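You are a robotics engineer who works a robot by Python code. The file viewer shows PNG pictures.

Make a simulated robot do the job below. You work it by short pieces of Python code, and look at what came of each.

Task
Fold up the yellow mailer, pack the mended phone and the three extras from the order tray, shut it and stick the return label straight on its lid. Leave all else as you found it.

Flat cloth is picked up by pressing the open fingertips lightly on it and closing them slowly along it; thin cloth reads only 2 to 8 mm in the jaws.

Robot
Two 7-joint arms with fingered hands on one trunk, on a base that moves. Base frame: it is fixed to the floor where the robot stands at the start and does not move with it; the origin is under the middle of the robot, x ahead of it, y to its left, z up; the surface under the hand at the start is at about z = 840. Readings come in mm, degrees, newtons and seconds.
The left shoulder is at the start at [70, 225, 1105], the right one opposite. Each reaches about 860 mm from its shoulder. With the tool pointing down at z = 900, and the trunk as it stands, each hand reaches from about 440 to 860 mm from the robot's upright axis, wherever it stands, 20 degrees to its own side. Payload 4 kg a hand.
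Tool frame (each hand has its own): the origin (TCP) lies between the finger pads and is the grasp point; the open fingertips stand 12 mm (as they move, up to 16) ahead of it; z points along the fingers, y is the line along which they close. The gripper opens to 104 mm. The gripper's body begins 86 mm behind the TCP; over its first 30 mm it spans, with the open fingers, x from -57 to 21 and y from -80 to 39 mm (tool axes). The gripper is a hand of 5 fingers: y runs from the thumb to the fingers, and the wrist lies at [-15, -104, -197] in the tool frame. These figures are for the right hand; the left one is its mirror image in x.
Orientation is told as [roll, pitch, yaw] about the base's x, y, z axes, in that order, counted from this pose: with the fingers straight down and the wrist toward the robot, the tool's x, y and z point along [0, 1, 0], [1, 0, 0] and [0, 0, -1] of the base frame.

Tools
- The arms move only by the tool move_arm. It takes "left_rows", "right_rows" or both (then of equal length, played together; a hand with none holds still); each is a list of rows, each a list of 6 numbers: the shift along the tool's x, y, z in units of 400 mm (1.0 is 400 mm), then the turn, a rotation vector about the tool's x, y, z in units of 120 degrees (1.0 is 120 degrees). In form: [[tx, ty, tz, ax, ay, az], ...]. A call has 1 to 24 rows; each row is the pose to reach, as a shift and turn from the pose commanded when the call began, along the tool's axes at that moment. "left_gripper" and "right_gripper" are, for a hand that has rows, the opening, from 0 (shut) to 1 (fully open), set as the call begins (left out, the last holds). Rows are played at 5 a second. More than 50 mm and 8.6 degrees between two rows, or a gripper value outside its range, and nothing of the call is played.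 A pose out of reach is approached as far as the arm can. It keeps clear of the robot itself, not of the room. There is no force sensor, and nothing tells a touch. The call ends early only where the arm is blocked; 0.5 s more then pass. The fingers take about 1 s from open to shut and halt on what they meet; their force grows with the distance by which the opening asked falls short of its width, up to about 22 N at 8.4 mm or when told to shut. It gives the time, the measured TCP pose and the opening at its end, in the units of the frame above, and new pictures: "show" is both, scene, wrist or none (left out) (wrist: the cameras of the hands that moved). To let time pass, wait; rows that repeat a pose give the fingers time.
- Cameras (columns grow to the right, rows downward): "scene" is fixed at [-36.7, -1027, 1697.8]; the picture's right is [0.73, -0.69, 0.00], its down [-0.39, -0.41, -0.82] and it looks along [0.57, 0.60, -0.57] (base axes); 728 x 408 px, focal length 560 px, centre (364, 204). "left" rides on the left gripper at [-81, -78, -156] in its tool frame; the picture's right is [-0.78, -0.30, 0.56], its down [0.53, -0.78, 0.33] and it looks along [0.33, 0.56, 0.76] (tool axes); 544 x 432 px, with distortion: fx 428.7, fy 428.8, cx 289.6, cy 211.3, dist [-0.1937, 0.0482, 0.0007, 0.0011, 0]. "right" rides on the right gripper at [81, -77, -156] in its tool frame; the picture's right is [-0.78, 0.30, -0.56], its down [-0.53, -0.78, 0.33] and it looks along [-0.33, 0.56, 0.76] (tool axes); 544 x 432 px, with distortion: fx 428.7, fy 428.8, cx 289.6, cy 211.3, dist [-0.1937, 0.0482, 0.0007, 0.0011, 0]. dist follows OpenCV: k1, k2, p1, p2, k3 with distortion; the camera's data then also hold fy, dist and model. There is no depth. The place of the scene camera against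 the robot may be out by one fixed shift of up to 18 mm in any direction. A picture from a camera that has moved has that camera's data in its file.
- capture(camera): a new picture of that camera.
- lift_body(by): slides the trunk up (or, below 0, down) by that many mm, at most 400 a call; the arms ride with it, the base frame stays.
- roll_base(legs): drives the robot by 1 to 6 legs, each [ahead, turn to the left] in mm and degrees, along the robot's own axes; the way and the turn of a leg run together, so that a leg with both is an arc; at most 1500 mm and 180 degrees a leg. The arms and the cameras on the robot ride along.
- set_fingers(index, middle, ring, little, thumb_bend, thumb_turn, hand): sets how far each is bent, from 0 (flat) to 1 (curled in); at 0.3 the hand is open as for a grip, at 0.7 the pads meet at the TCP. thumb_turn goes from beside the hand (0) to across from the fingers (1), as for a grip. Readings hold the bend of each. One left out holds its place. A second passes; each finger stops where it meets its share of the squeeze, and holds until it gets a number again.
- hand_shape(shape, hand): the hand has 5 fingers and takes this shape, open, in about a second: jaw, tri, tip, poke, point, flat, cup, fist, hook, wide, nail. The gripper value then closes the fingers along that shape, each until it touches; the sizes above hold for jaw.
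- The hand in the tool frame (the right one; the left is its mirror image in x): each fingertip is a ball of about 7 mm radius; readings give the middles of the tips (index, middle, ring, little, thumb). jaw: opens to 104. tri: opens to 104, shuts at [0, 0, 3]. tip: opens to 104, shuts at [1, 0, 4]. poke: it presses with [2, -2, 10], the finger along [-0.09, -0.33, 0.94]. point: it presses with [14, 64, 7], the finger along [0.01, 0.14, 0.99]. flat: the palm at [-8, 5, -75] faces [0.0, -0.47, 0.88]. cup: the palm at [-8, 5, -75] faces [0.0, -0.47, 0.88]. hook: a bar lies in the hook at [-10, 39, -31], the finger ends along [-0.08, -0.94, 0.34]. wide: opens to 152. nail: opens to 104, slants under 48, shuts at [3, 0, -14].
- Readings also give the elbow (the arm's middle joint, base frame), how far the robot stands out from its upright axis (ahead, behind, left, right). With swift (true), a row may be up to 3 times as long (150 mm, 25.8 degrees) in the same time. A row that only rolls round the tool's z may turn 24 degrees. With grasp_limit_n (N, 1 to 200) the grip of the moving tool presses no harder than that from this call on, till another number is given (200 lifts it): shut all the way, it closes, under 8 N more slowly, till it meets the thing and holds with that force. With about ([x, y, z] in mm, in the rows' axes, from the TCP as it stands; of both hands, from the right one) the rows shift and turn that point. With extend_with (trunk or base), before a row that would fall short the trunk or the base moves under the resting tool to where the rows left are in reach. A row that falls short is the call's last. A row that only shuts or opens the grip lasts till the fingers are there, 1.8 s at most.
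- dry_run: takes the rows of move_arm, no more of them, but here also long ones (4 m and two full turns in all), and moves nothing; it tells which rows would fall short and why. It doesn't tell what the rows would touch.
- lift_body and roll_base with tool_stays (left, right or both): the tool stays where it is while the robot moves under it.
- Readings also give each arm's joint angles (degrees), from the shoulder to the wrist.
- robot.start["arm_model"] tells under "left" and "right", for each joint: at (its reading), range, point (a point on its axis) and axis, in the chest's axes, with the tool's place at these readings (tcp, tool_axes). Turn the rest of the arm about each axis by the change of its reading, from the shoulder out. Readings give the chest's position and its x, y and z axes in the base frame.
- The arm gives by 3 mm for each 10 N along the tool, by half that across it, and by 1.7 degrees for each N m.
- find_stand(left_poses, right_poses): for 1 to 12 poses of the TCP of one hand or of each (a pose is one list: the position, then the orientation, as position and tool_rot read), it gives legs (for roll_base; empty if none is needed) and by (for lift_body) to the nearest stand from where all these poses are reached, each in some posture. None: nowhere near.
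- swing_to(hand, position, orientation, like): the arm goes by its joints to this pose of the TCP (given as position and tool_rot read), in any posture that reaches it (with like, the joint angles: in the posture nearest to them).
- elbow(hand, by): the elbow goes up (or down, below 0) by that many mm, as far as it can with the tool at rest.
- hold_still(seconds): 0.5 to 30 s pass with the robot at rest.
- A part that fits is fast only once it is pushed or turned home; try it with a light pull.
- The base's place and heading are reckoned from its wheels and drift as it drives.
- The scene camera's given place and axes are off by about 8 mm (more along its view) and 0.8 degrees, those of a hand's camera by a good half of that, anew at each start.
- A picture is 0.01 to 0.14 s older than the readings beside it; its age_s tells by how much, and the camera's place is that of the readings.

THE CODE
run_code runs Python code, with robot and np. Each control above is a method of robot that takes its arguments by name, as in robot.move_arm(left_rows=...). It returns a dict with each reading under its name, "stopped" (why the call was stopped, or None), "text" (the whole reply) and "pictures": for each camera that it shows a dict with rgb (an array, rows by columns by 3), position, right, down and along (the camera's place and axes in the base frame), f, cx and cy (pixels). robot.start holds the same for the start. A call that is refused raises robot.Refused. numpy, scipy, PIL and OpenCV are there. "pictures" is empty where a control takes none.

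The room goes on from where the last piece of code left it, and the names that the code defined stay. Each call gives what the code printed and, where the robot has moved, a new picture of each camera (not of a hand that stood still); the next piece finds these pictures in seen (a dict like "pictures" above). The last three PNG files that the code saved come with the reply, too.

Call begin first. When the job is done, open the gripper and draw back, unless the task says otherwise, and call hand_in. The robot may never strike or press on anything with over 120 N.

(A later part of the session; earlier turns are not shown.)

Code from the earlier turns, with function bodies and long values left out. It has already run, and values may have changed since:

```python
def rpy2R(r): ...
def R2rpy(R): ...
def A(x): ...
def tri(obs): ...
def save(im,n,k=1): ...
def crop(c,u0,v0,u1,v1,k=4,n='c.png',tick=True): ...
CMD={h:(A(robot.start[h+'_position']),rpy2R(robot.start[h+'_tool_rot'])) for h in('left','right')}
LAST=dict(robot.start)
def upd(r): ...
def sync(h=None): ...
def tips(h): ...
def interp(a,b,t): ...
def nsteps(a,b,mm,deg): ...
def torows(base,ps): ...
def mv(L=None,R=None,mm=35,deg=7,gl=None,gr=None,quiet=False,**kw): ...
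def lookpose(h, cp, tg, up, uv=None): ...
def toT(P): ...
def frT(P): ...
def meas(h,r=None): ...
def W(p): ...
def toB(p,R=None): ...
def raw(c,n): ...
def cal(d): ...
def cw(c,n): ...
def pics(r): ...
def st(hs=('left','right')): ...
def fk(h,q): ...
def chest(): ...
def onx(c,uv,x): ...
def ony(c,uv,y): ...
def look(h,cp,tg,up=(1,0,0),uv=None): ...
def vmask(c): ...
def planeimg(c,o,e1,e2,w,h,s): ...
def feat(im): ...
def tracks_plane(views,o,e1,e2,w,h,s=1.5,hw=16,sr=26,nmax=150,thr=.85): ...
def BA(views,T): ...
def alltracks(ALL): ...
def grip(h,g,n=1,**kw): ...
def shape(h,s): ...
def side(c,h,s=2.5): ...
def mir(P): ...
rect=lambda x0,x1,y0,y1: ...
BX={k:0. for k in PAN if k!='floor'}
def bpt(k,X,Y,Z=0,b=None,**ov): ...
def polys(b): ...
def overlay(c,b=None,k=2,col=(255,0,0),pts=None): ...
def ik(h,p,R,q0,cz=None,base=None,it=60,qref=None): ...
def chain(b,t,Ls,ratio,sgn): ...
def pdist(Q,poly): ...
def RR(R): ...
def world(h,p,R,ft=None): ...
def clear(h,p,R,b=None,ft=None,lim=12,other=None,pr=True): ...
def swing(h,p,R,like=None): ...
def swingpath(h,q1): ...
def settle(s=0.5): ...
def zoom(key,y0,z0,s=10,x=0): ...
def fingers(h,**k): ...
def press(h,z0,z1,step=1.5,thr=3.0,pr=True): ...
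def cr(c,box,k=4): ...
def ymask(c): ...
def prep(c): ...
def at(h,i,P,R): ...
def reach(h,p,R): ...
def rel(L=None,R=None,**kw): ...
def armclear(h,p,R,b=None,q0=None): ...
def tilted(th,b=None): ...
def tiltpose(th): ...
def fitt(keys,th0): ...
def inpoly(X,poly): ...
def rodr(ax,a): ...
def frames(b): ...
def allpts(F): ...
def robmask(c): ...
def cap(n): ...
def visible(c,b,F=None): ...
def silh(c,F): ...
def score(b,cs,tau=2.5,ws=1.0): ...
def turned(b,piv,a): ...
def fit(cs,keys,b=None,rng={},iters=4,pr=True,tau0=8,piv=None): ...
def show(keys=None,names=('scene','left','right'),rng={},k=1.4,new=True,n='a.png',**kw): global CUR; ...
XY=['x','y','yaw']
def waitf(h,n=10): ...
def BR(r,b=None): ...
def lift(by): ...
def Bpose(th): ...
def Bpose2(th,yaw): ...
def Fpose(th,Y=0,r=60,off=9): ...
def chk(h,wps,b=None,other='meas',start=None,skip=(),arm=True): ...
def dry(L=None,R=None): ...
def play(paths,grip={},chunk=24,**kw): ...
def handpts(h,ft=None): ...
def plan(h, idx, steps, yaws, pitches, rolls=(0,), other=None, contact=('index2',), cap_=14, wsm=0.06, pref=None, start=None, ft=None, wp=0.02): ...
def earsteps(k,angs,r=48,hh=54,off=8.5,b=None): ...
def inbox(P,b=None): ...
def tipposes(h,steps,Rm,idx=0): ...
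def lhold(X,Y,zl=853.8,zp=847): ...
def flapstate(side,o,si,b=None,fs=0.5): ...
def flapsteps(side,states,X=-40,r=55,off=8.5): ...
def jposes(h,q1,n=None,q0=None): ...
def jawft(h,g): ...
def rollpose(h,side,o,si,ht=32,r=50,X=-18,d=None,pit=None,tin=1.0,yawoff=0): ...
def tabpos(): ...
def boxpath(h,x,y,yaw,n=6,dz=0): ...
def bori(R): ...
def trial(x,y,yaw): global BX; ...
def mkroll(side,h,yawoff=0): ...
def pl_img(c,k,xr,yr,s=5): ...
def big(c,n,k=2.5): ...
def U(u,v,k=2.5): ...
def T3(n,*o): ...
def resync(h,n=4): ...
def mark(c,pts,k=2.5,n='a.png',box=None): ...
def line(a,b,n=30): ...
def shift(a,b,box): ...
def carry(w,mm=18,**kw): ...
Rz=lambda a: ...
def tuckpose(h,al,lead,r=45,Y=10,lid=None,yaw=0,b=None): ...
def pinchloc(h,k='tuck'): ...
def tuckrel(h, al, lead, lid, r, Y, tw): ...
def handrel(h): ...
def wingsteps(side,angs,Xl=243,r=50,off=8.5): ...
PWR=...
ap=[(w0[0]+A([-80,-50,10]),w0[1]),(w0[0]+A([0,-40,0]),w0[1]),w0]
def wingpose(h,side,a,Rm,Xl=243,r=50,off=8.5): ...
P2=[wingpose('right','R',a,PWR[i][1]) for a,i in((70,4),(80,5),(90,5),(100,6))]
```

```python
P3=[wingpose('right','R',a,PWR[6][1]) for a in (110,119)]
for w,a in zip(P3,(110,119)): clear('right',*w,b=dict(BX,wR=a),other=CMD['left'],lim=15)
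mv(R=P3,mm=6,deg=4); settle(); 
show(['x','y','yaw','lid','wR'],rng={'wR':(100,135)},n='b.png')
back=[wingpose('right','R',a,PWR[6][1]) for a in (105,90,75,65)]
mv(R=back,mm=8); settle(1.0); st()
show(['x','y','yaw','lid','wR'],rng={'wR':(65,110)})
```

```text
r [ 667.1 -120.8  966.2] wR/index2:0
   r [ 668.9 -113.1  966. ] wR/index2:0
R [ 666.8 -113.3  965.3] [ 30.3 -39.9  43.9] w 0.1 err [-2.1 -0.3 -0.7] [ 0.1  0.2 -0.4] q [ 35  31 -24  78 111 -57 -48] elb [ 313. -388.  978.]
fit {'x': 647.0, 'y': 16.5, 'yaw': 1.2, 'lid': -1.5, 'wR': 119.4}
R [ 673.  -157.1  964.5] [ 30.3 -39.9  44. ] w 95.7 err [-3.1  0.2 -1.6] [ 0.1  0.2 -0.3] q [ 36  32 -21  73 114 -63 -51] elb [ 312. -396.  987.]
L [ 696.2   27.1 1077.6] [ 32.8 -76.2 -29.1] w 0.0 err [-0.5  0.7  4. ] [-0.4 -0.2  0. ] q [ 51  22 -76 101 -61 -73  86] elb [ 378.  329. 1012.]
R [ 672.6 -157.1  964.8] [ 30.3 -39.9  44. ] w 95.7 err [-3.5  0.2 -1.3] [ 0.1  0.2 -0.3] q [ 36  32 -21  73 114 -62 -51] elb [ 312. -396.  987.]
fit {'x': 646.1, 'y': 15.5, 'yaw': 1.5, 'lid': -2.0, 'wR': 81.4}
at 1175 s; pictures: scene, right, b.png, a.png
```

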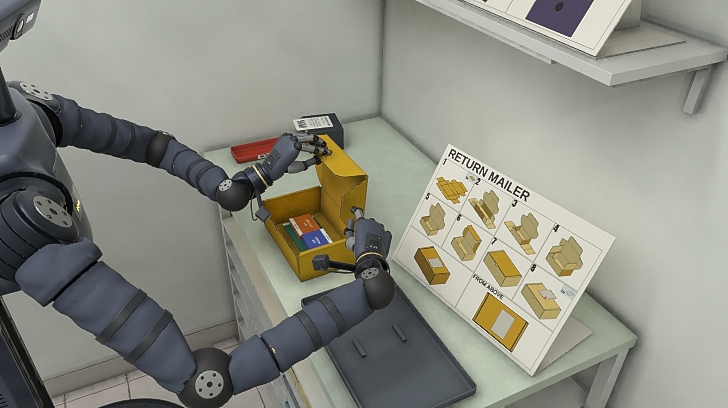

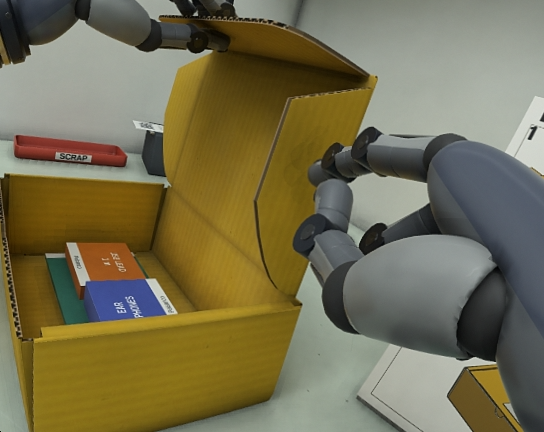

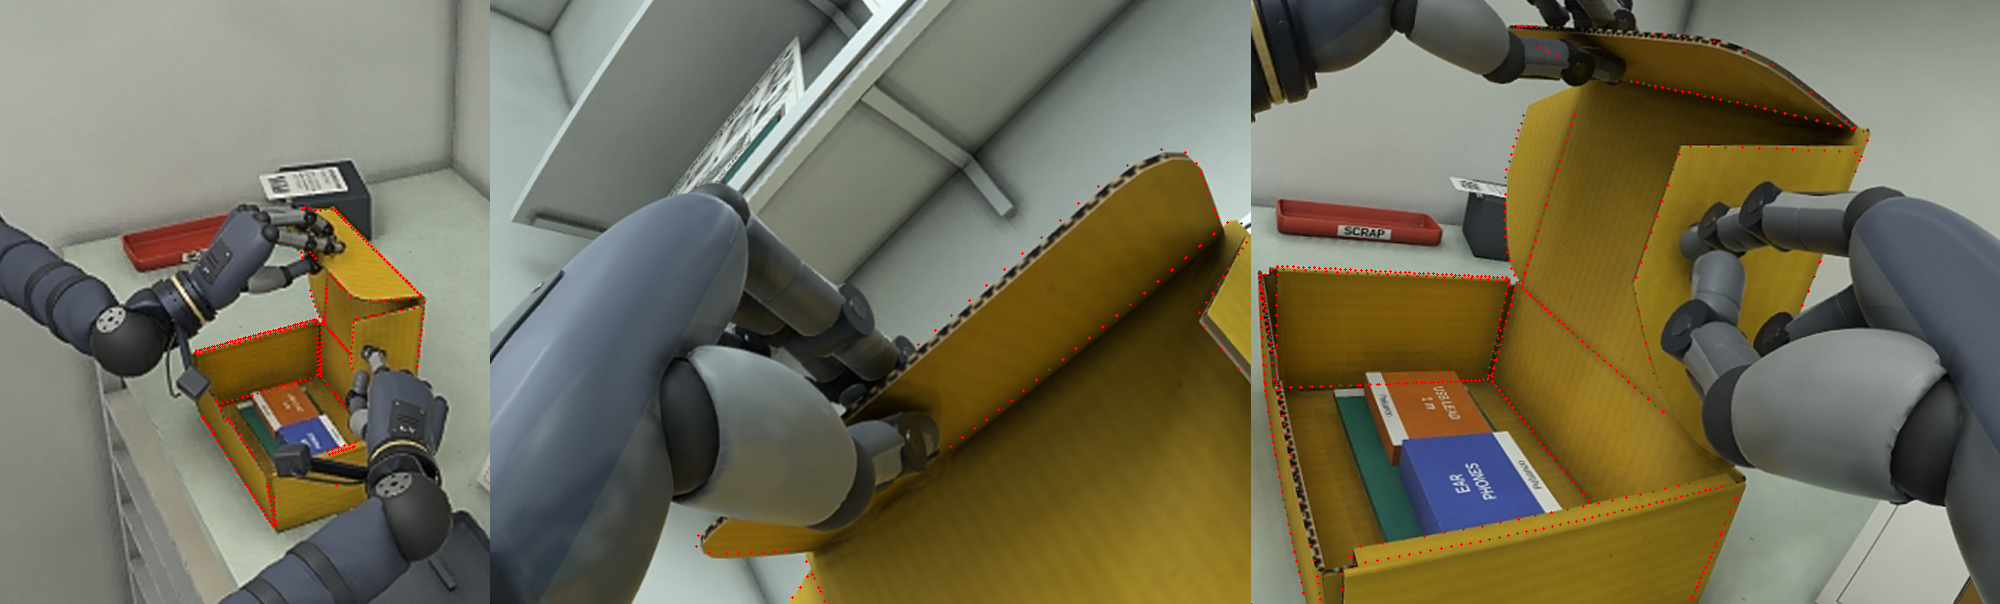

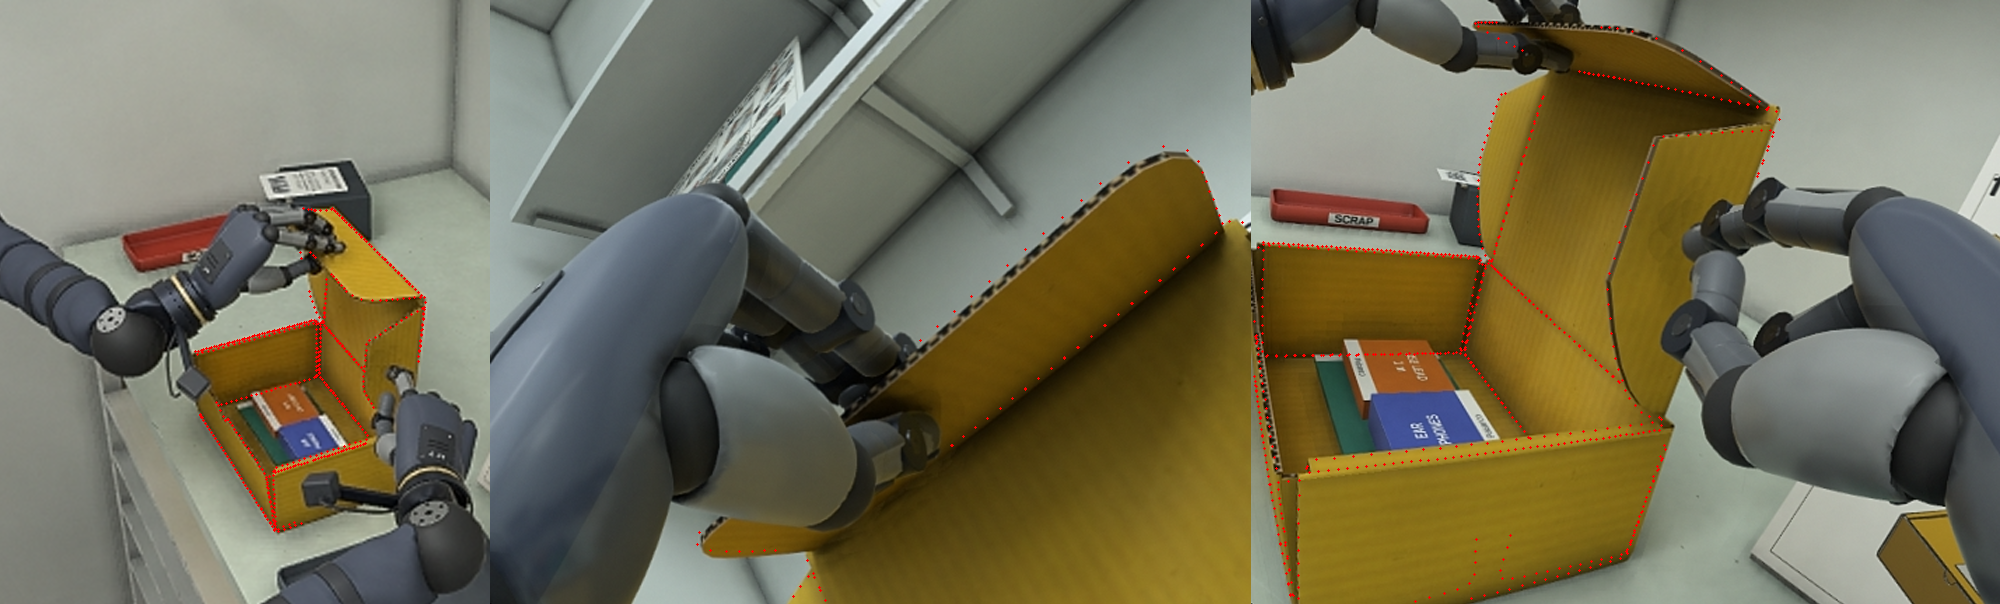

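```python
Rw=PWR[6][1]
P3=[wingpose('right','R',a,Rw) for a in (80,95,110,119,126)]
for w,a in zip(P3[-1:],(126,)): clear('right',*w,b=dict(BX,wR=a),other=CMD['left'],lim=20)
mv(R=P3,mm=8,deg=4); settle(); 
show(['x','y','yaw','lid','wR'],rng={'wR':(110,140)},n='b.png')
back=[wingpose('right','R',a,Rw) for a in (110,95,80,70)]
mv(R=back,mm=8); settle(1.0); st()
show(['x','y','yaw','lid','wR'],rng={'wR':(65,110)})
```

```text
r [ 670.4 -107.5  967.5] wR/index2:0
R [ 668.2 -107.8  967.6] [ 30.4 -40.   43.8] w 95.7 err [-2.2 -0.3  0.1] [ 0.2  0.2 -0.4] q [ 36  30 -25  78 111 -56 -48] elb [ 314. -382.  977.]
fit {'x': 646.8, 'y': 16.2, 'yaw': 1.2, 'lid': -1.1, 'wR': 126.1}
R [ 670.  -156.4  965.4] [ 30.3 -39.8  44. ] w 95.7 err [-1.5 -1.8 -1.4] [ 0.   0.3 -0.3] q [ 35  33 -22  74 114 -62 -51] elb [ 310. -398.  986.]
L [ 696.2   27.1 1077.6] [ 32.8 -76.2 -29.3] w 0.0 err [-0.5  0.7  4. ] [-0.4 -0.2 -0.2] q [ 51  22 -77 101 -61 -73  86] elb [ 378.  329. 1012.]
R [ 670.  -156.   965.6] [ 30.2 -39.9  44. ] w 95.7 err [-1.5 -1.4 -1.2] [ 0.   0.2 -0.3] q [ 35  33 -22  74 114 -62 -51] elb [ 310. -398.  986.]
fit {'x': 647.2, 'y': 14.9, 'yaw': 1.4, 'lid': -1.3, 'wR': 88.4}
at 1180 s; pictures: scene, right, b.png, a.png
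```

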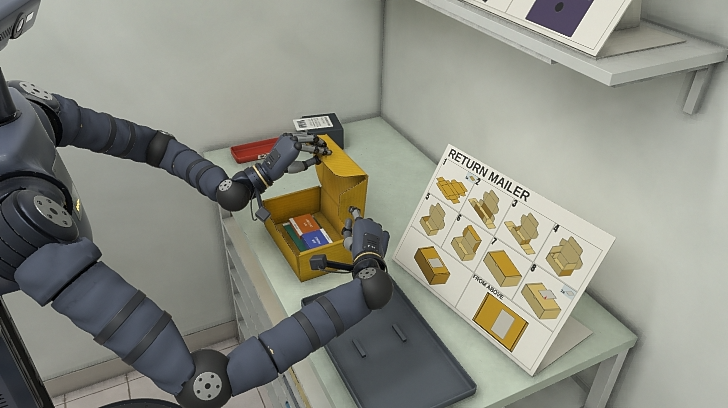

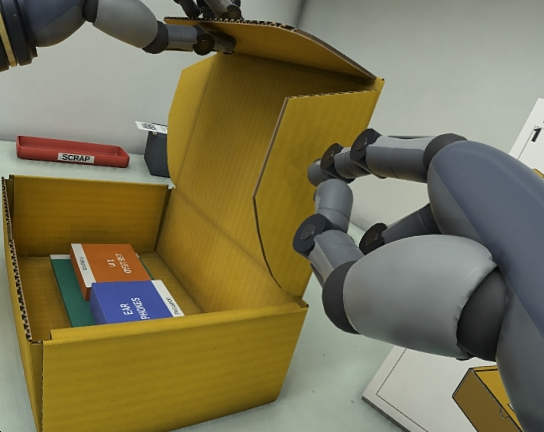

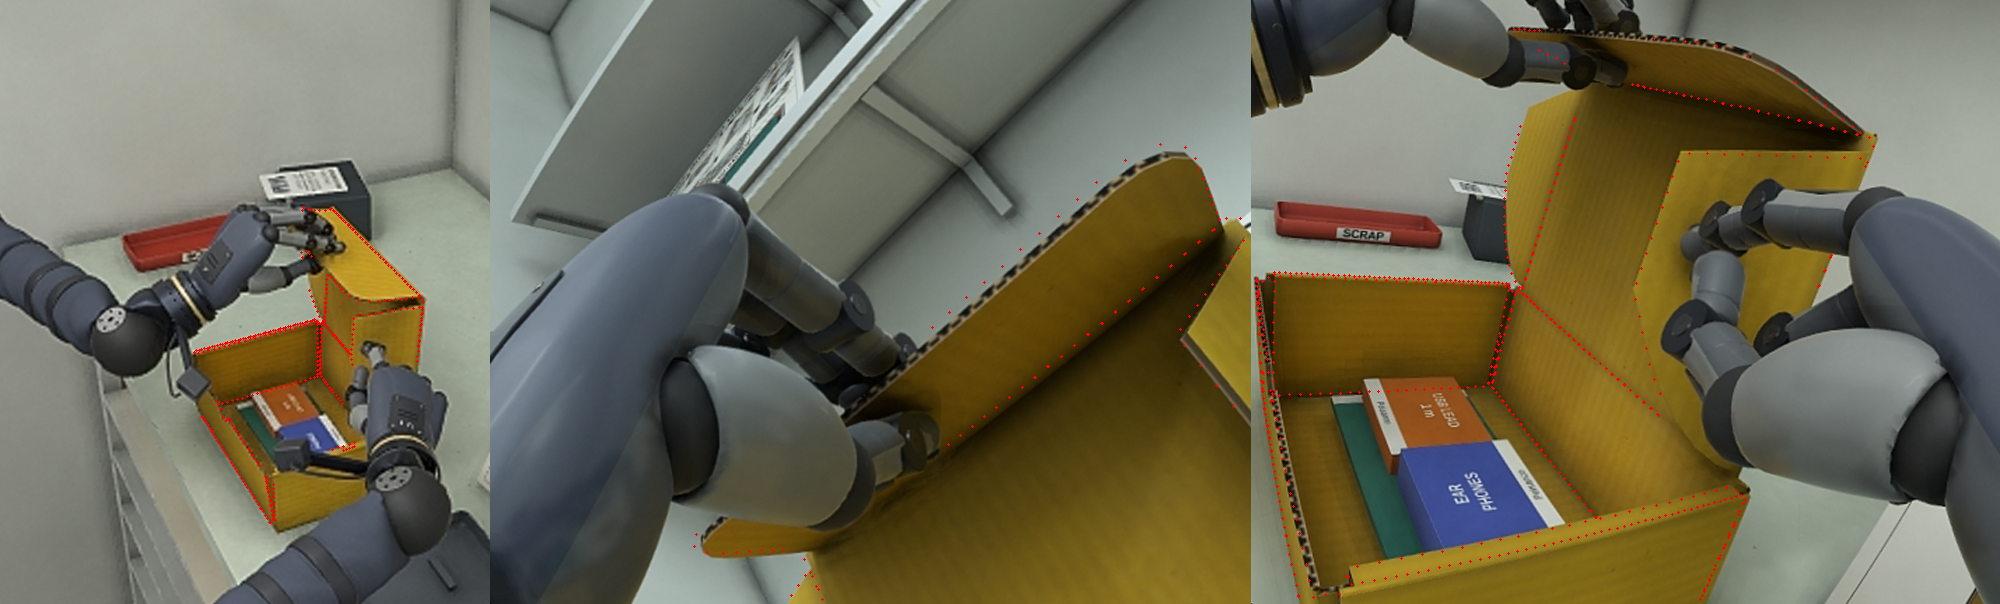

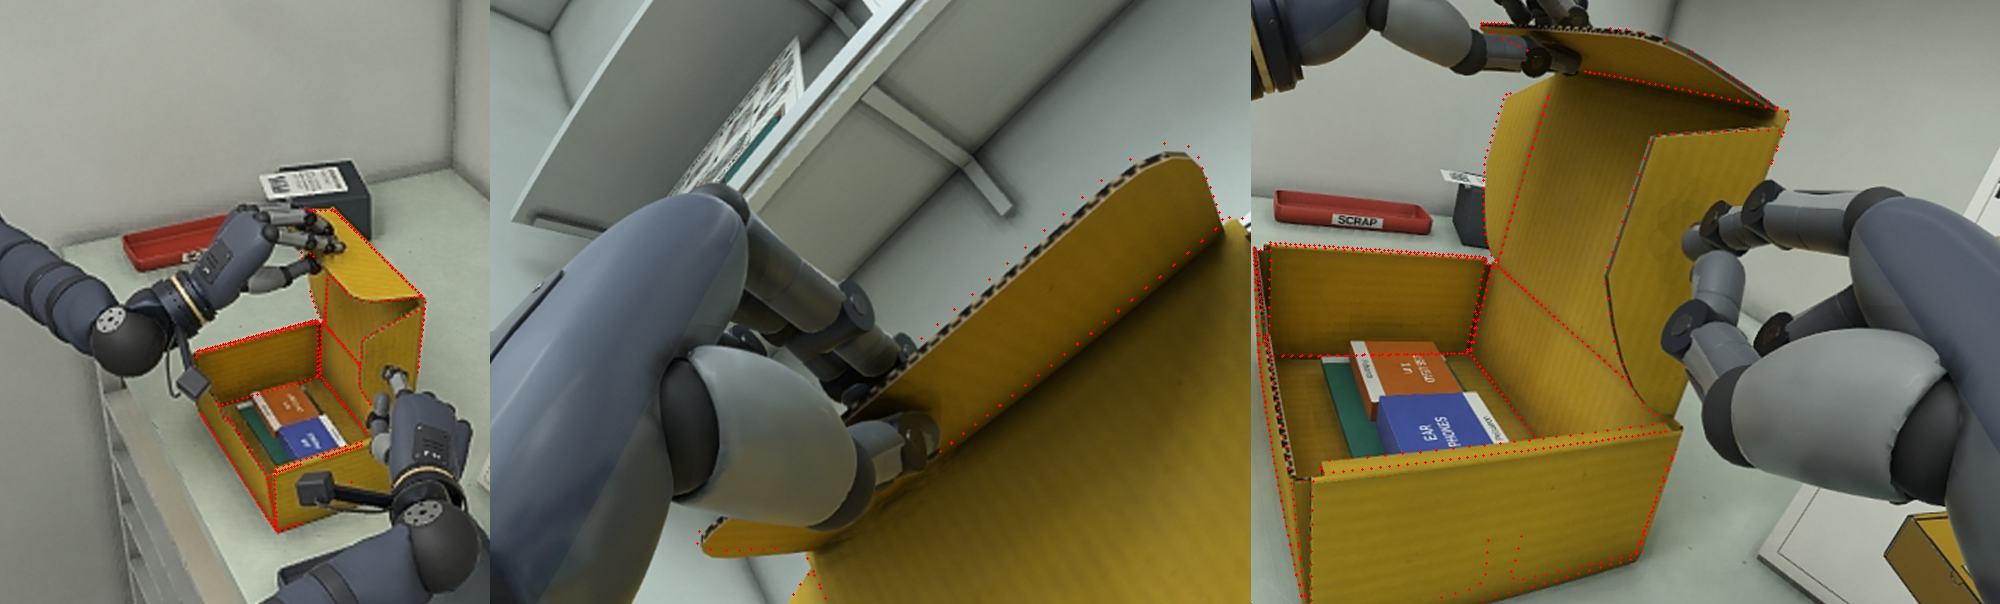

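```python
w=[(CMD['right'][0]+A([-10,-35,15]),None),(A([590,-230,1040]),rpy2R([0,-50,30]))]
chk('right',w); dry(R=w)
mv(R=w,mm=25); shape('right','jaw'); 
print(pinchloc('left'),handrel('left'))
lid=BX['lid']
w=[tuckrel('left',a,0,lid,47,10,8) for a in (85,75,65,55)]
for x in w: print(x[0].round(1),R2rpy(x[1]).round())
print(CMD['left'][0],R2rpy(CMD['left'][1]))
dry(L=w)
```

```text
chk r  ikerr 0 elbv -403 q [ -3  53  -1 126  57 -21   0]
dry: every row is in reach
R [ 587.  -229.1 1040. ] [  0.  -49.8  29.6] w 95.7 err [-3.   0.9  0. ] [-0.1  0.2 -0.4] q [ -3  51   0 127  56 -22   0] elb [ 139. -482.  995.]
[346.   11.4   0.4] [2.4 3.1 7. ]
[ 692.2   25.8 1078.8] [ 39. -77. -38.]
[ 694.7   25.9 1087.1] [ 21. -69. -21.]
[ 698.7   25.9 1094.9] [ 14. -59. -14.]
[ 704.    26.1 1101.9] [  9. -50. -11.]
[ 696.7   26.4 1073.6] [ 33.9 -75.9 -30.2]
dry: every row is in reach
at 1183 s; pictures: scene, right
```

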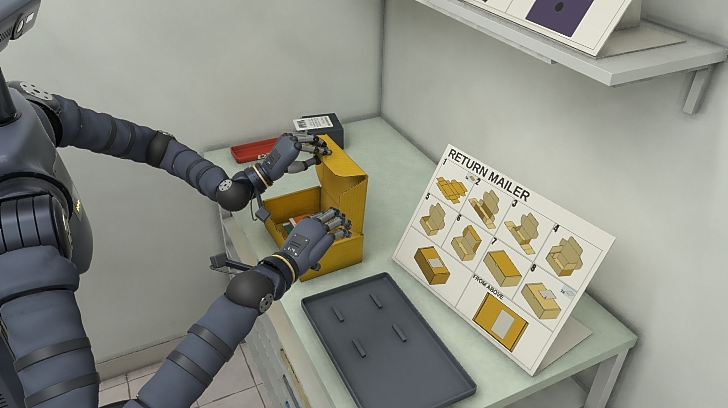

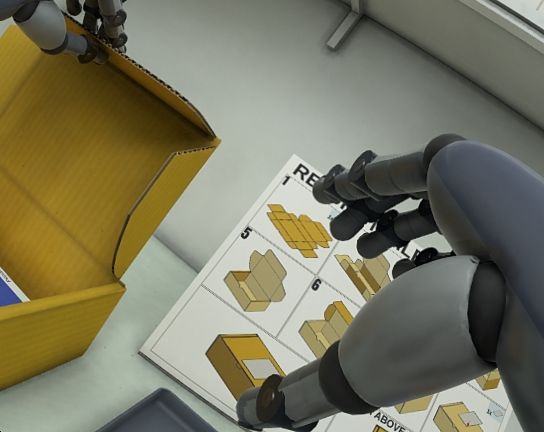

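```python
w=[tuckrel('left',a,0,lid,43,11,tw) for a,tw in ((85,7),(75,5),(65,3),(57,2))]
mv(L=w,mm=6,deg=4); settle(); st(['left'])
grip('left',0.4,n=5); settle(); 
show(['x','y','yaw','lid','tuck','wR'],rng={'tuck':(35,80),'lid':(-25,10)})
```

```text
L [ 706.6   29.4 1099.2] [  2.5 -52.1  -1.6] w 0.0 err [0.7 2.  1.1] [-0.   0.   0.2] q [ 58  21 -65 108 -21 -78  68] elb [ 401.  325. 1044.]
L [ 706.6   29.6 1099.3] [  2.5 -52.2  -1.7] w 0.0 err [0.6 2.2 1.2] [-0.  -0.1  0.1] q [ 58  21 -65 109 -21 -78  68] elb [ 401.  325. 1044.]
fit {'x': 648.3, 'y': 15.8, 'yaw': 2.6, 'lid': -1.6, 'tuck': 60.6, 'wR': 88.9}
at 1190 s; pictures: scene, right, left, a.png
```

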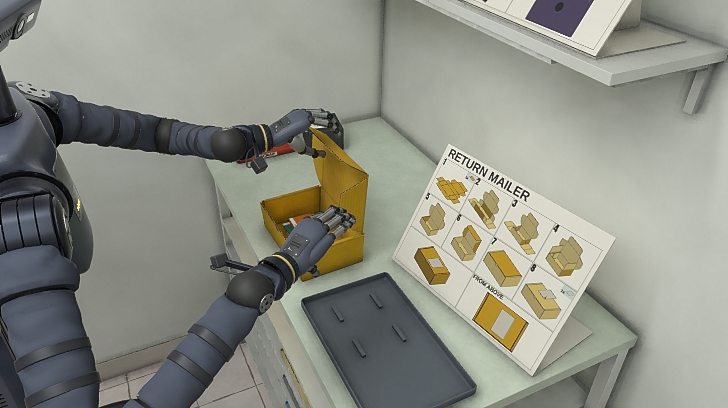

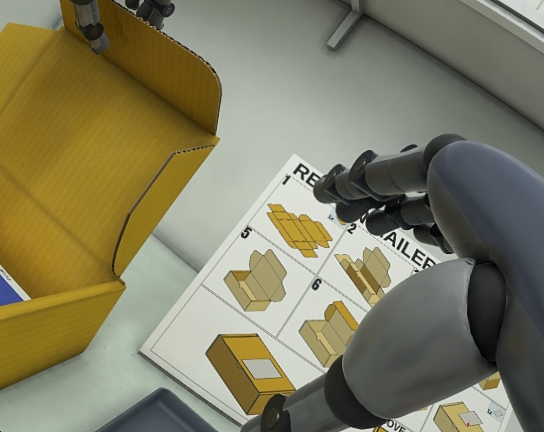

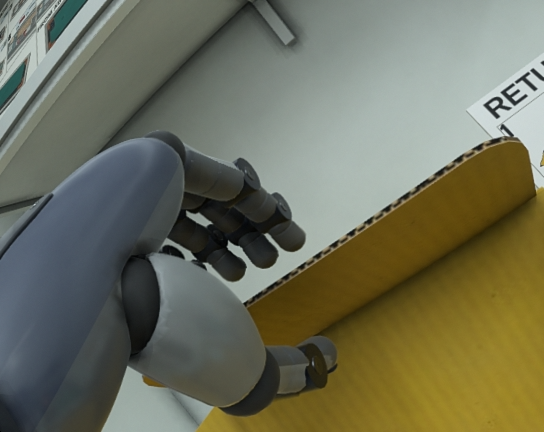

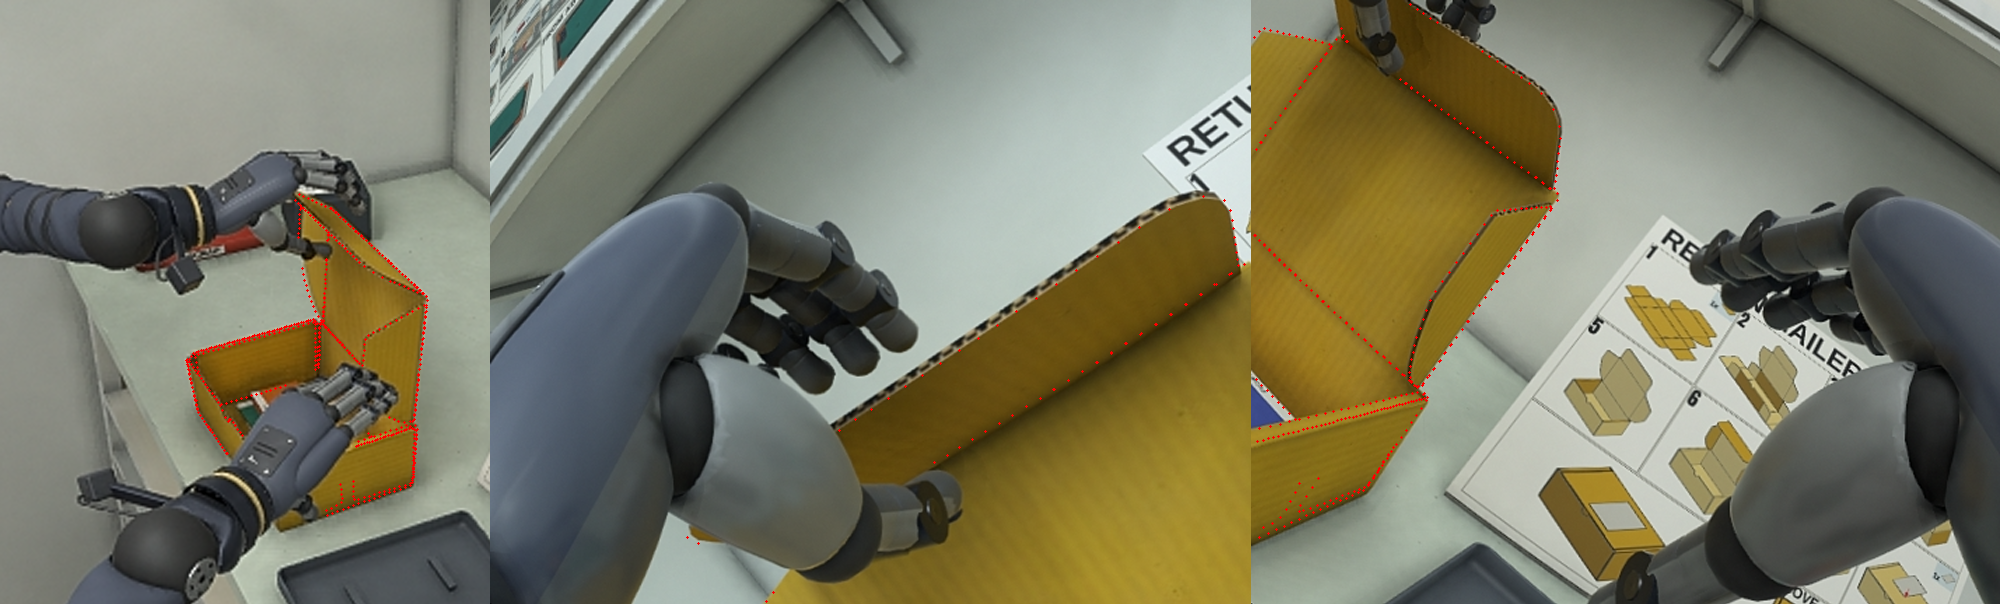

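```python
p,R=CMD['left']
wl=[(p-R[:,2]*70,R),(A([620,160,1130]),R),(A([610,240,1040]),rpy2R([0,-35,-40]))]
chk('left',wl); dry(L=wl)
tp=tuckrel('right',BX['tuck'],0,BX['lid'],43,-11,0)
wr=[(A([590,-160,1120]),rpy2R([0,-55,15])),(tp[0]-tp[1][:,2]*70,tp[1]),tp]
print(tp[0],R2rpy(tp[1]))
chk('right',wr,other=wl[-1]); dry(R=wr)
```

```text
chk l tuck/thumb2:15@[ 684   27 1115] ikerr 0 elbv 545 q [ 79  79 -89 115 102 -10 -19]
dry: every row is in reach
[ 706.7    7.5 1095.9] [  0.  -55.6   2.6]
chk r  ikerr 0 elbv -125 q [ 24 -14 -27 106 -39 -47  26]
dry: right hand would fall short: row 2, 3 (row 2: the arm would meet the robot's body; short by 9.0 mm and 1.0 degrees; the last pose is in reach with the trunk moved by 50.0 mm; with extend_with the robot looks for a place from which the rows are in reach)
at 1190 s; pictures: scene
```

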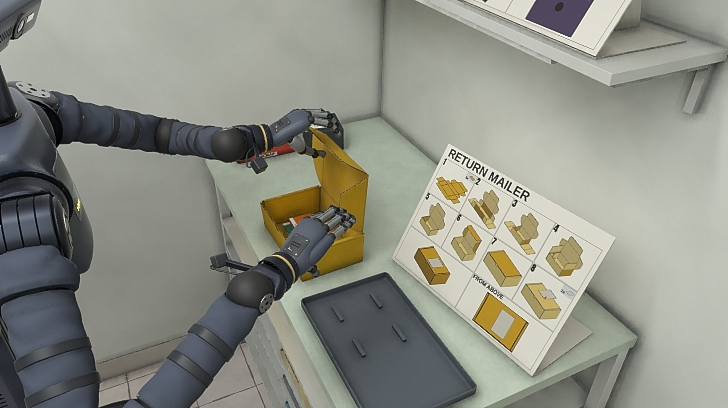

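```python
mv(L=wl[:1],mm=15); mv(L=wl[1:],mm=30); shape('left','point'); waitf('left'); st()
grip('right',0.4,n=3)
chk('right',wr); dry(R=wr)
```

```text
L [ 650.    27.5 1142.3] [  2.3 -52.3  -1.5] w 39.7 err [-0.6  1.6  1.3] [-0.2 -0.1  0.1] q [ 60  20 -64 120 -18 -90  63] elb [ 407.  322. 1053.]
elbow lowered 546 535
L [ 608.1  240.7 1038.9] [ -0.3 -35.  -39.5] w 39.7 err [-1.9  0.7 -1.1] [-0.2  0.2  0.3] q [ 30  72 -31 116  89 -25 -13] elb [ 199.  535. 1112.]
R [ 588.3 -228.8 1037.8] [  0.1 -49.8  29.6] w 101.7 err [-1.7  1.2 -2.2] [-0.   0.2 -0.3] q [ -3  51   0 127  56 -22   0] elb [ 142. -483.  997.]
Traceback (most recent call last):
  File "code186", line 1, in <module>
    mv(L=wl[:1],mm=15); mv(L=wl[1:],mm=30); shape('left','point'); waitf('left'); st()
                        ~~^^^^^^^^^^^^^^^^
  File "code3", line 59, in mv
    r=play(paths,g,**kw)
RuntimeError: left elbow near wall
at 1196 s; pictures: scene, left
```

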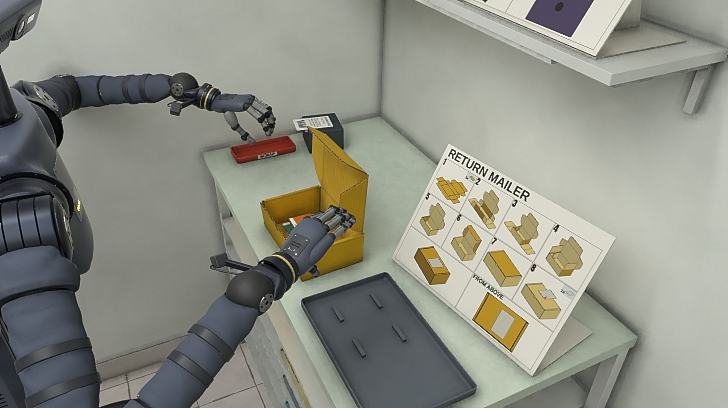

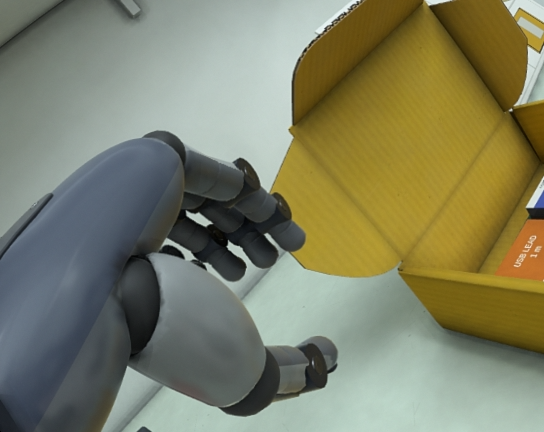

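```python
r=upd(robot.elbow(hand='left',by=-130)); print(r['stopped']); st(['left'])
shape('left','point'); waitf('left')
grip('right',0.4,n=3)
chk('right',wr); dry(R=wr)
```

```text
None
L [ 608.   240.8 1039. ] [ -0.4 -35.  -39.5] w 39.7 err [-2.   0.8 -1. ] [-0.3  0.2  0.3] q [ 15  44   1 116  76 -55 -20] elb [211. 455. 976.]
left point [[-14.5, 63.5, 0.4], [9.4, -7.8, -56.9], [25.3, -9.1, -62.3], [36.9, -10.5, -67.4], [-17.8, 31.3, -26.7]]
chk r  ikerr 0 elbv -129 q [ 25 -14 -27 106 -39 -48  27]
dry: every row is in reach
at 1204 s; pictures: scene, right, left
```

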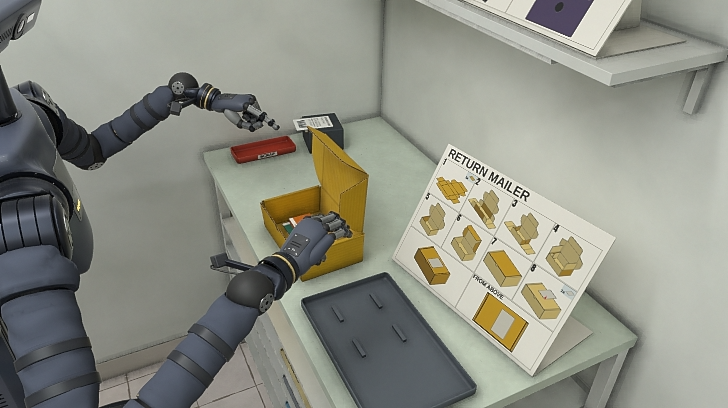

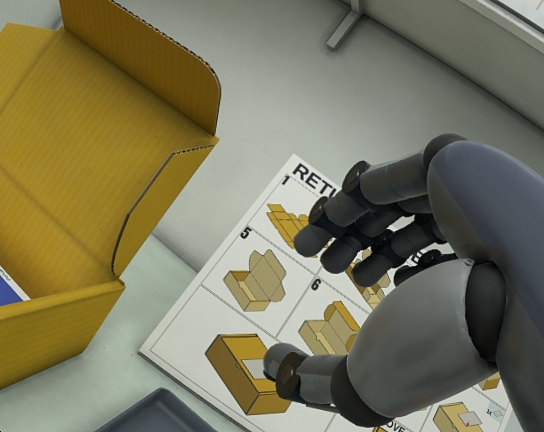

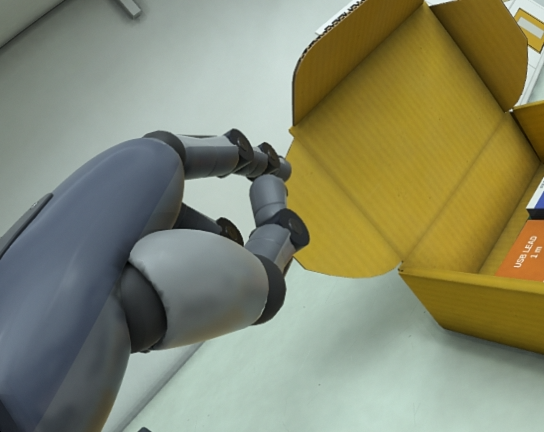

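```python
show(XY+['B','lid','tuck','wR','wL'],n='b.png')
tp=tuckrel('right',BX['tuck'],0,BX['lid'],43,-11,0)
wr=[(A([590,-160,1120]),rpy2R([0,-55,15])),(tp[0]-tp[1][:,2]*70,tp[1])]
carry(wr,mm=30); st()
hold=tuckrel('right',85,0,BX['lid'],43,-11,-8)
PWL=plan('left',0,[(p,dict(b,tuck=85),t) for p,b,t in wingsteps('L',[-14,0,20,40,60,80,100,112,126])],yaws=range(-70,1,10),pitches=range(-60,1,10),rolls=(-30,-15,0,15),other=hold)
```

```text
fit {'x': 652.6, 'y': 16.0, 'yaw': 2.3, 'B': 88.8, 'lid': -2.9, 'tuck': 57.3, 'wR': 87.5, 'wL': 2.5}
R [ 586.7 -162.  1118.9] [  0.  -54.7  14.5] w 41.9 err [-3.3 -2.  -1.1] [-0.1  0.3 -0.5] q [ 12  19  -7 141  12 -56  14] elb [ 217. -331.  903.]
R [ 647.7    3.6 1140.6] [ -0.1 -53.2   2.1] w 41.9 err [-2.6 -1.2  1. ] [-0.1  0.  -0.2] q [ 42   4 -47 118 -30 -79  44] elb [ 359. -239.  966.]
L [ 608.3  240.5 1040. ] [ -0.3 -35.1 -39.5] w 0.0 err [-1.7  0.5  0. ] [-0.3  0.1  0.3] q [ 15  44   1 116  76 -55 -20] elb [211. 454. 980.]
R [ 648.2    4.9 1141.1] [ -0.1 -53.2   2.4] w 41.9 err [-2.2  0.   1.5] [-0.1  0.   0.1] q [ 42   5 -47 118 -30 -79  44] elb [ 358. -238.  966.]
0 (-30, -20, -50) [722 225 979] wL/thumb2:8 |q [ 60  28 -24  42  97 -85 -47] e 0 [ 395  371 1071]
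1 (-30, -10, -50) [708 232 990] wL/index2:2 |q [ 62  29 -29  47  93 -88 -37] e 0 [ 396  380 1084]
2 (-30, -10, -40) [681 224 992] wL/index2:0 |q [ 51  37 -26  70  92 -78 -19] e 0 [ 349  417 1047]
3 (-30, -20, -40) [668 215 982] wL/index2:0 |q [ 41  38 -20  77  96 -71 -25] e 0 [ 317  423 1016]
4 (-30, -30, -40) [660 200 974] wL/index2:0 |q [ 33  36 -15  81 101 -65 -34] e 0 [292 416 988]
5 (-30, -40, -40) [658 180 966] wL/index2:0 |q [ 27  32 -11  82 106 -61 -45] e 0 [276 395 961]
6 (-30, -50, -40) [662 157 959] wL/index2:0 |q [ 24  25  -7  79 110 -60 -58] e 0 [271 363 939]
7 (-30, -50, -40) [664 146 959] wL/index2:0 |q [ 25  24  -8  80 110 -59 -58] e 0 [273 358 937]
8 (-30, -50, -40) [668 135 959] wL/index2:0 |q [ 25  23  -9  79 109 -58 -58] e 0 [278 352 937]
at 1208 s; pictures: scene, right, b.png
```

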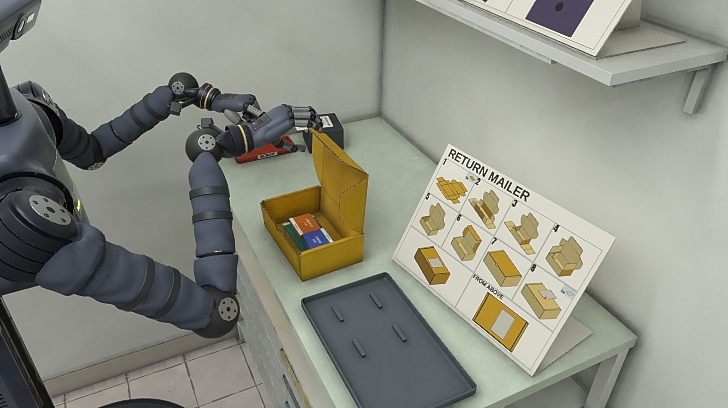

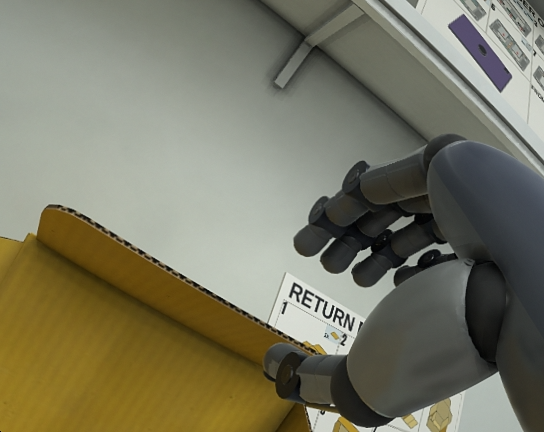

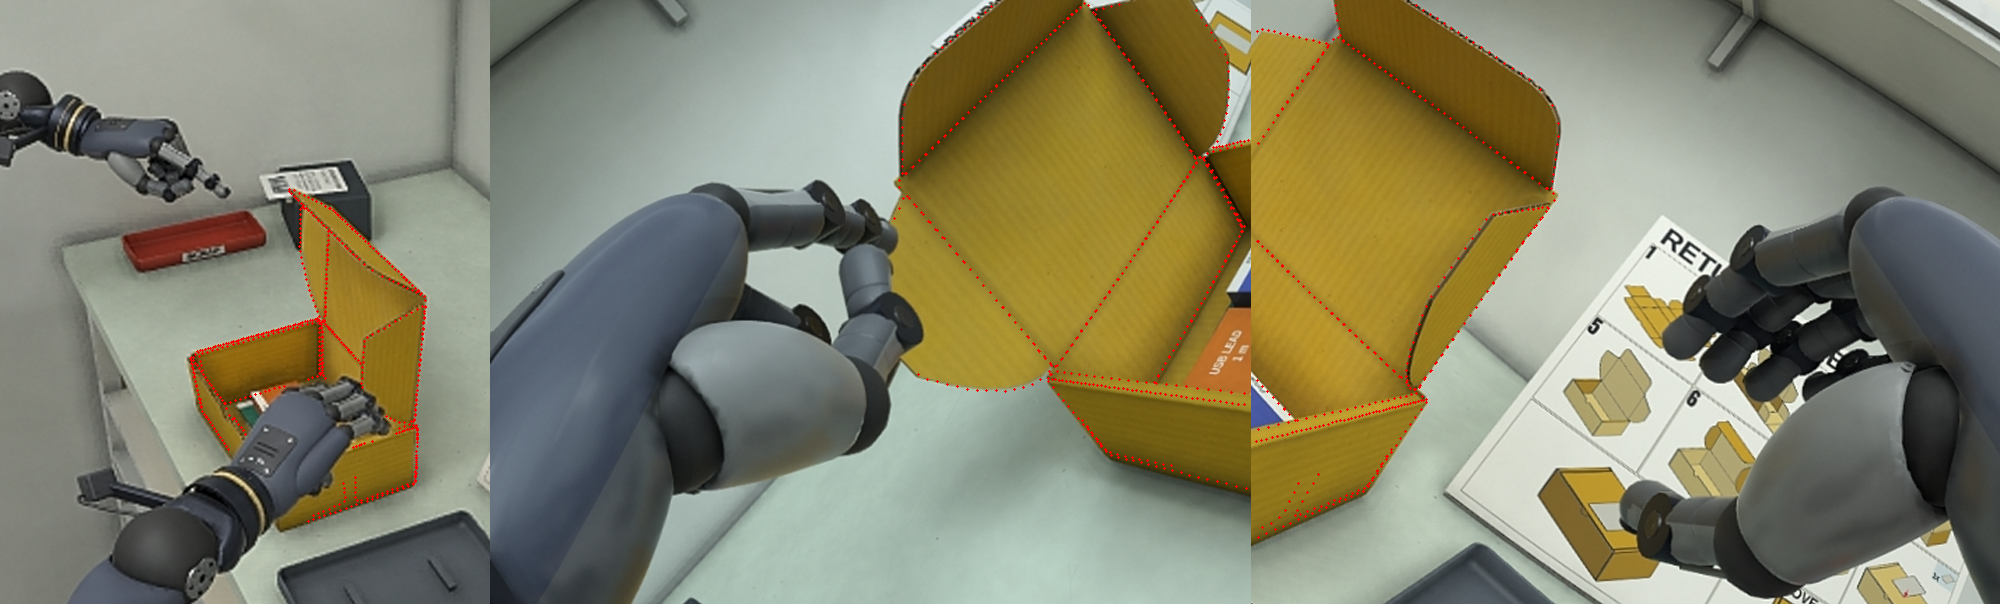

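```python
show(XY+['lid','tuck'],n='b.png')
tp=tuckrel('right',BX['tuck'],0,BX['lid'],43,-11,0)
mv(R=tp,mm=12); settle(); resync('right',2)
show(['lid','tuck'],n='b.png'); print(pinchloc('right'),handrel('right'))
```

```text
fit {'x': 652.1, 'y': 18.0, 'yaw': 1.7, 'lid': -3.7, 'tuck': 58.7}
R [ 707.5    9.  1095.4] [  0.  -53.7   1.6] w 41.9 err [-0.3  0.3 -1.8] [-0.   0.1 -0.1] q [ 44   8 -50 105 -32 -69  55] elb [ 370. -254.  974.]
resync right [-0.5 -0.   0.5] [0.5 0.5 0.2] [ 0.  -0.  -0.1]
fit {'lid': -3.9, 'tuck': 58.7}
[346.9 -10.2   0.4] [-0.1 -0.1  0. ]
at 1213 s; pictures: scene, right, b.png
```

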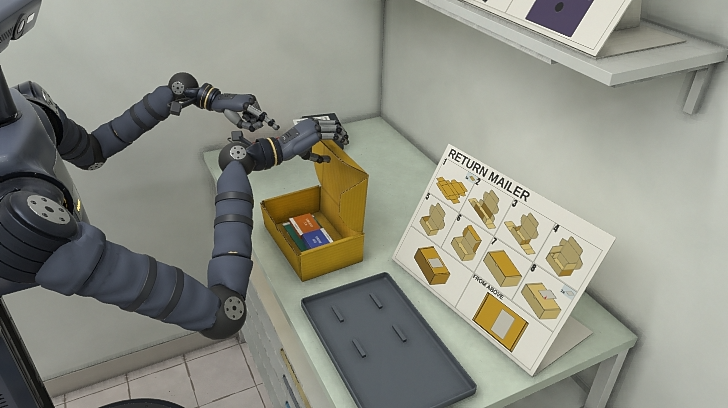

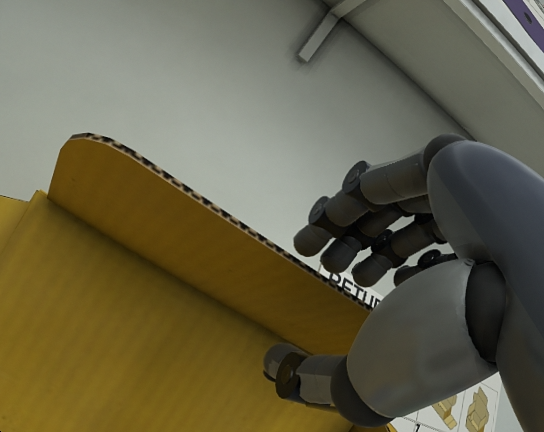

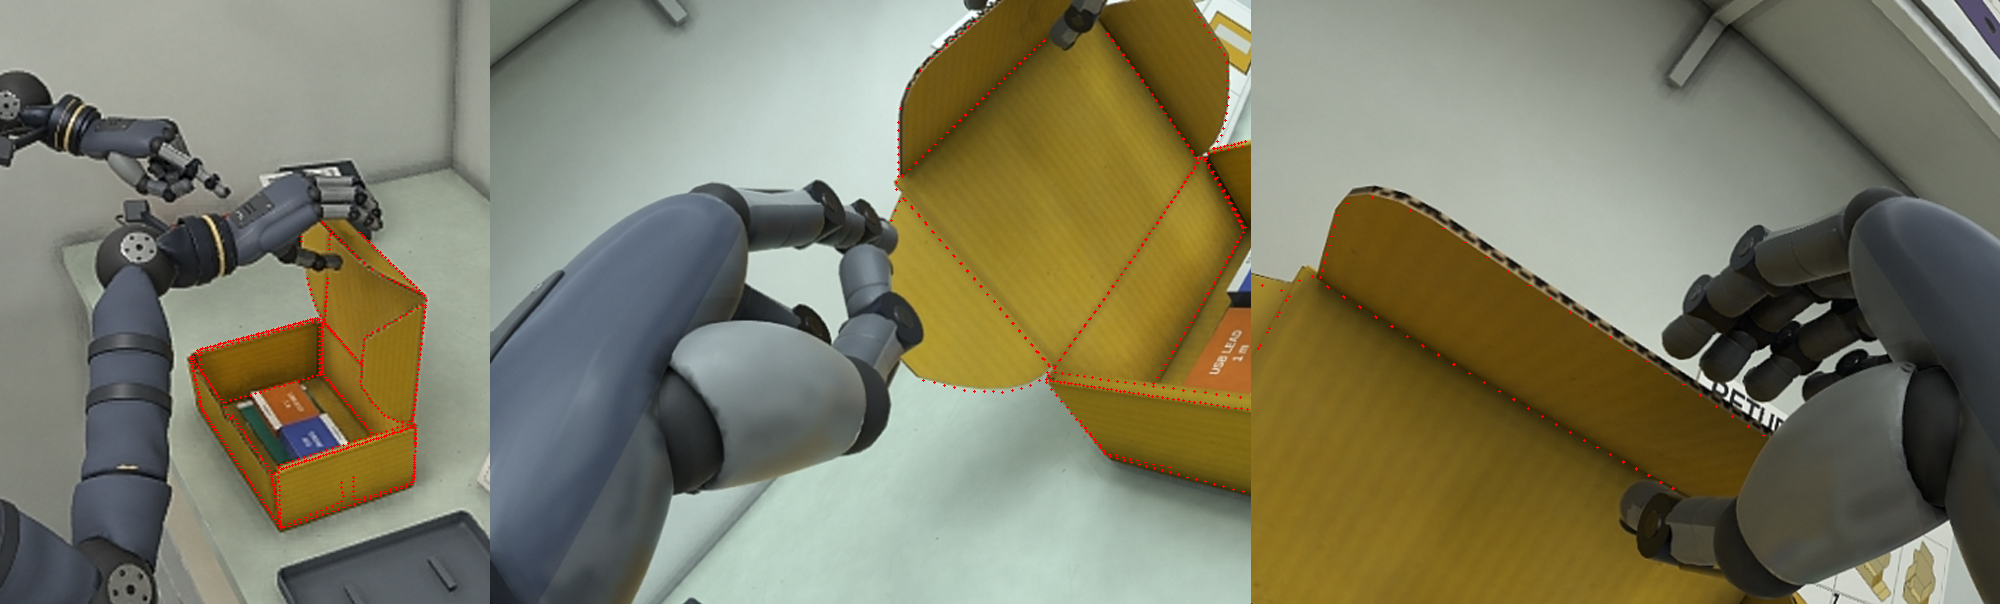

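```python
mv(R=tuckrel('right',BX['tuck'],0,BX['lid'],44,-11,-6),mm=8,quiet=True)
grip('right',0.15,n=3); grip('right',0.0,n=4); settle(); st(['right'])
show(XY+['lid','tuck'],n='b.png'); print(pinchloc('right'),handrel('right'),LAST['right_fingertips'])
```

```text
R [ 708.2    9.3 1095.8] [ -8.3 -53.2  11.9] w 0.5 err [ 0.8  0.5 -2.1] [-0.1  0.  -0. ] q [ 45  10 -51 106 -27 -66  50] elb [ 372. -267.  980.]
fit {'x': 651.9, 'y': 19.5, 'yaw': 2.0, 'lid': -3.5, 'tuck': 59.2}
[344.2 -12.3  -0.1] [ 0.9 -0.3 -5.9] [[9.1, 6.4, 3.6], [-10.5, 4.8, 3.3], [-28.5, 3.2, -0.2], [-42.8, 3.7, -12.0], [0.8, -7.7, 2.9]]
at 1217 s; pictures: scene, right, b.png
```

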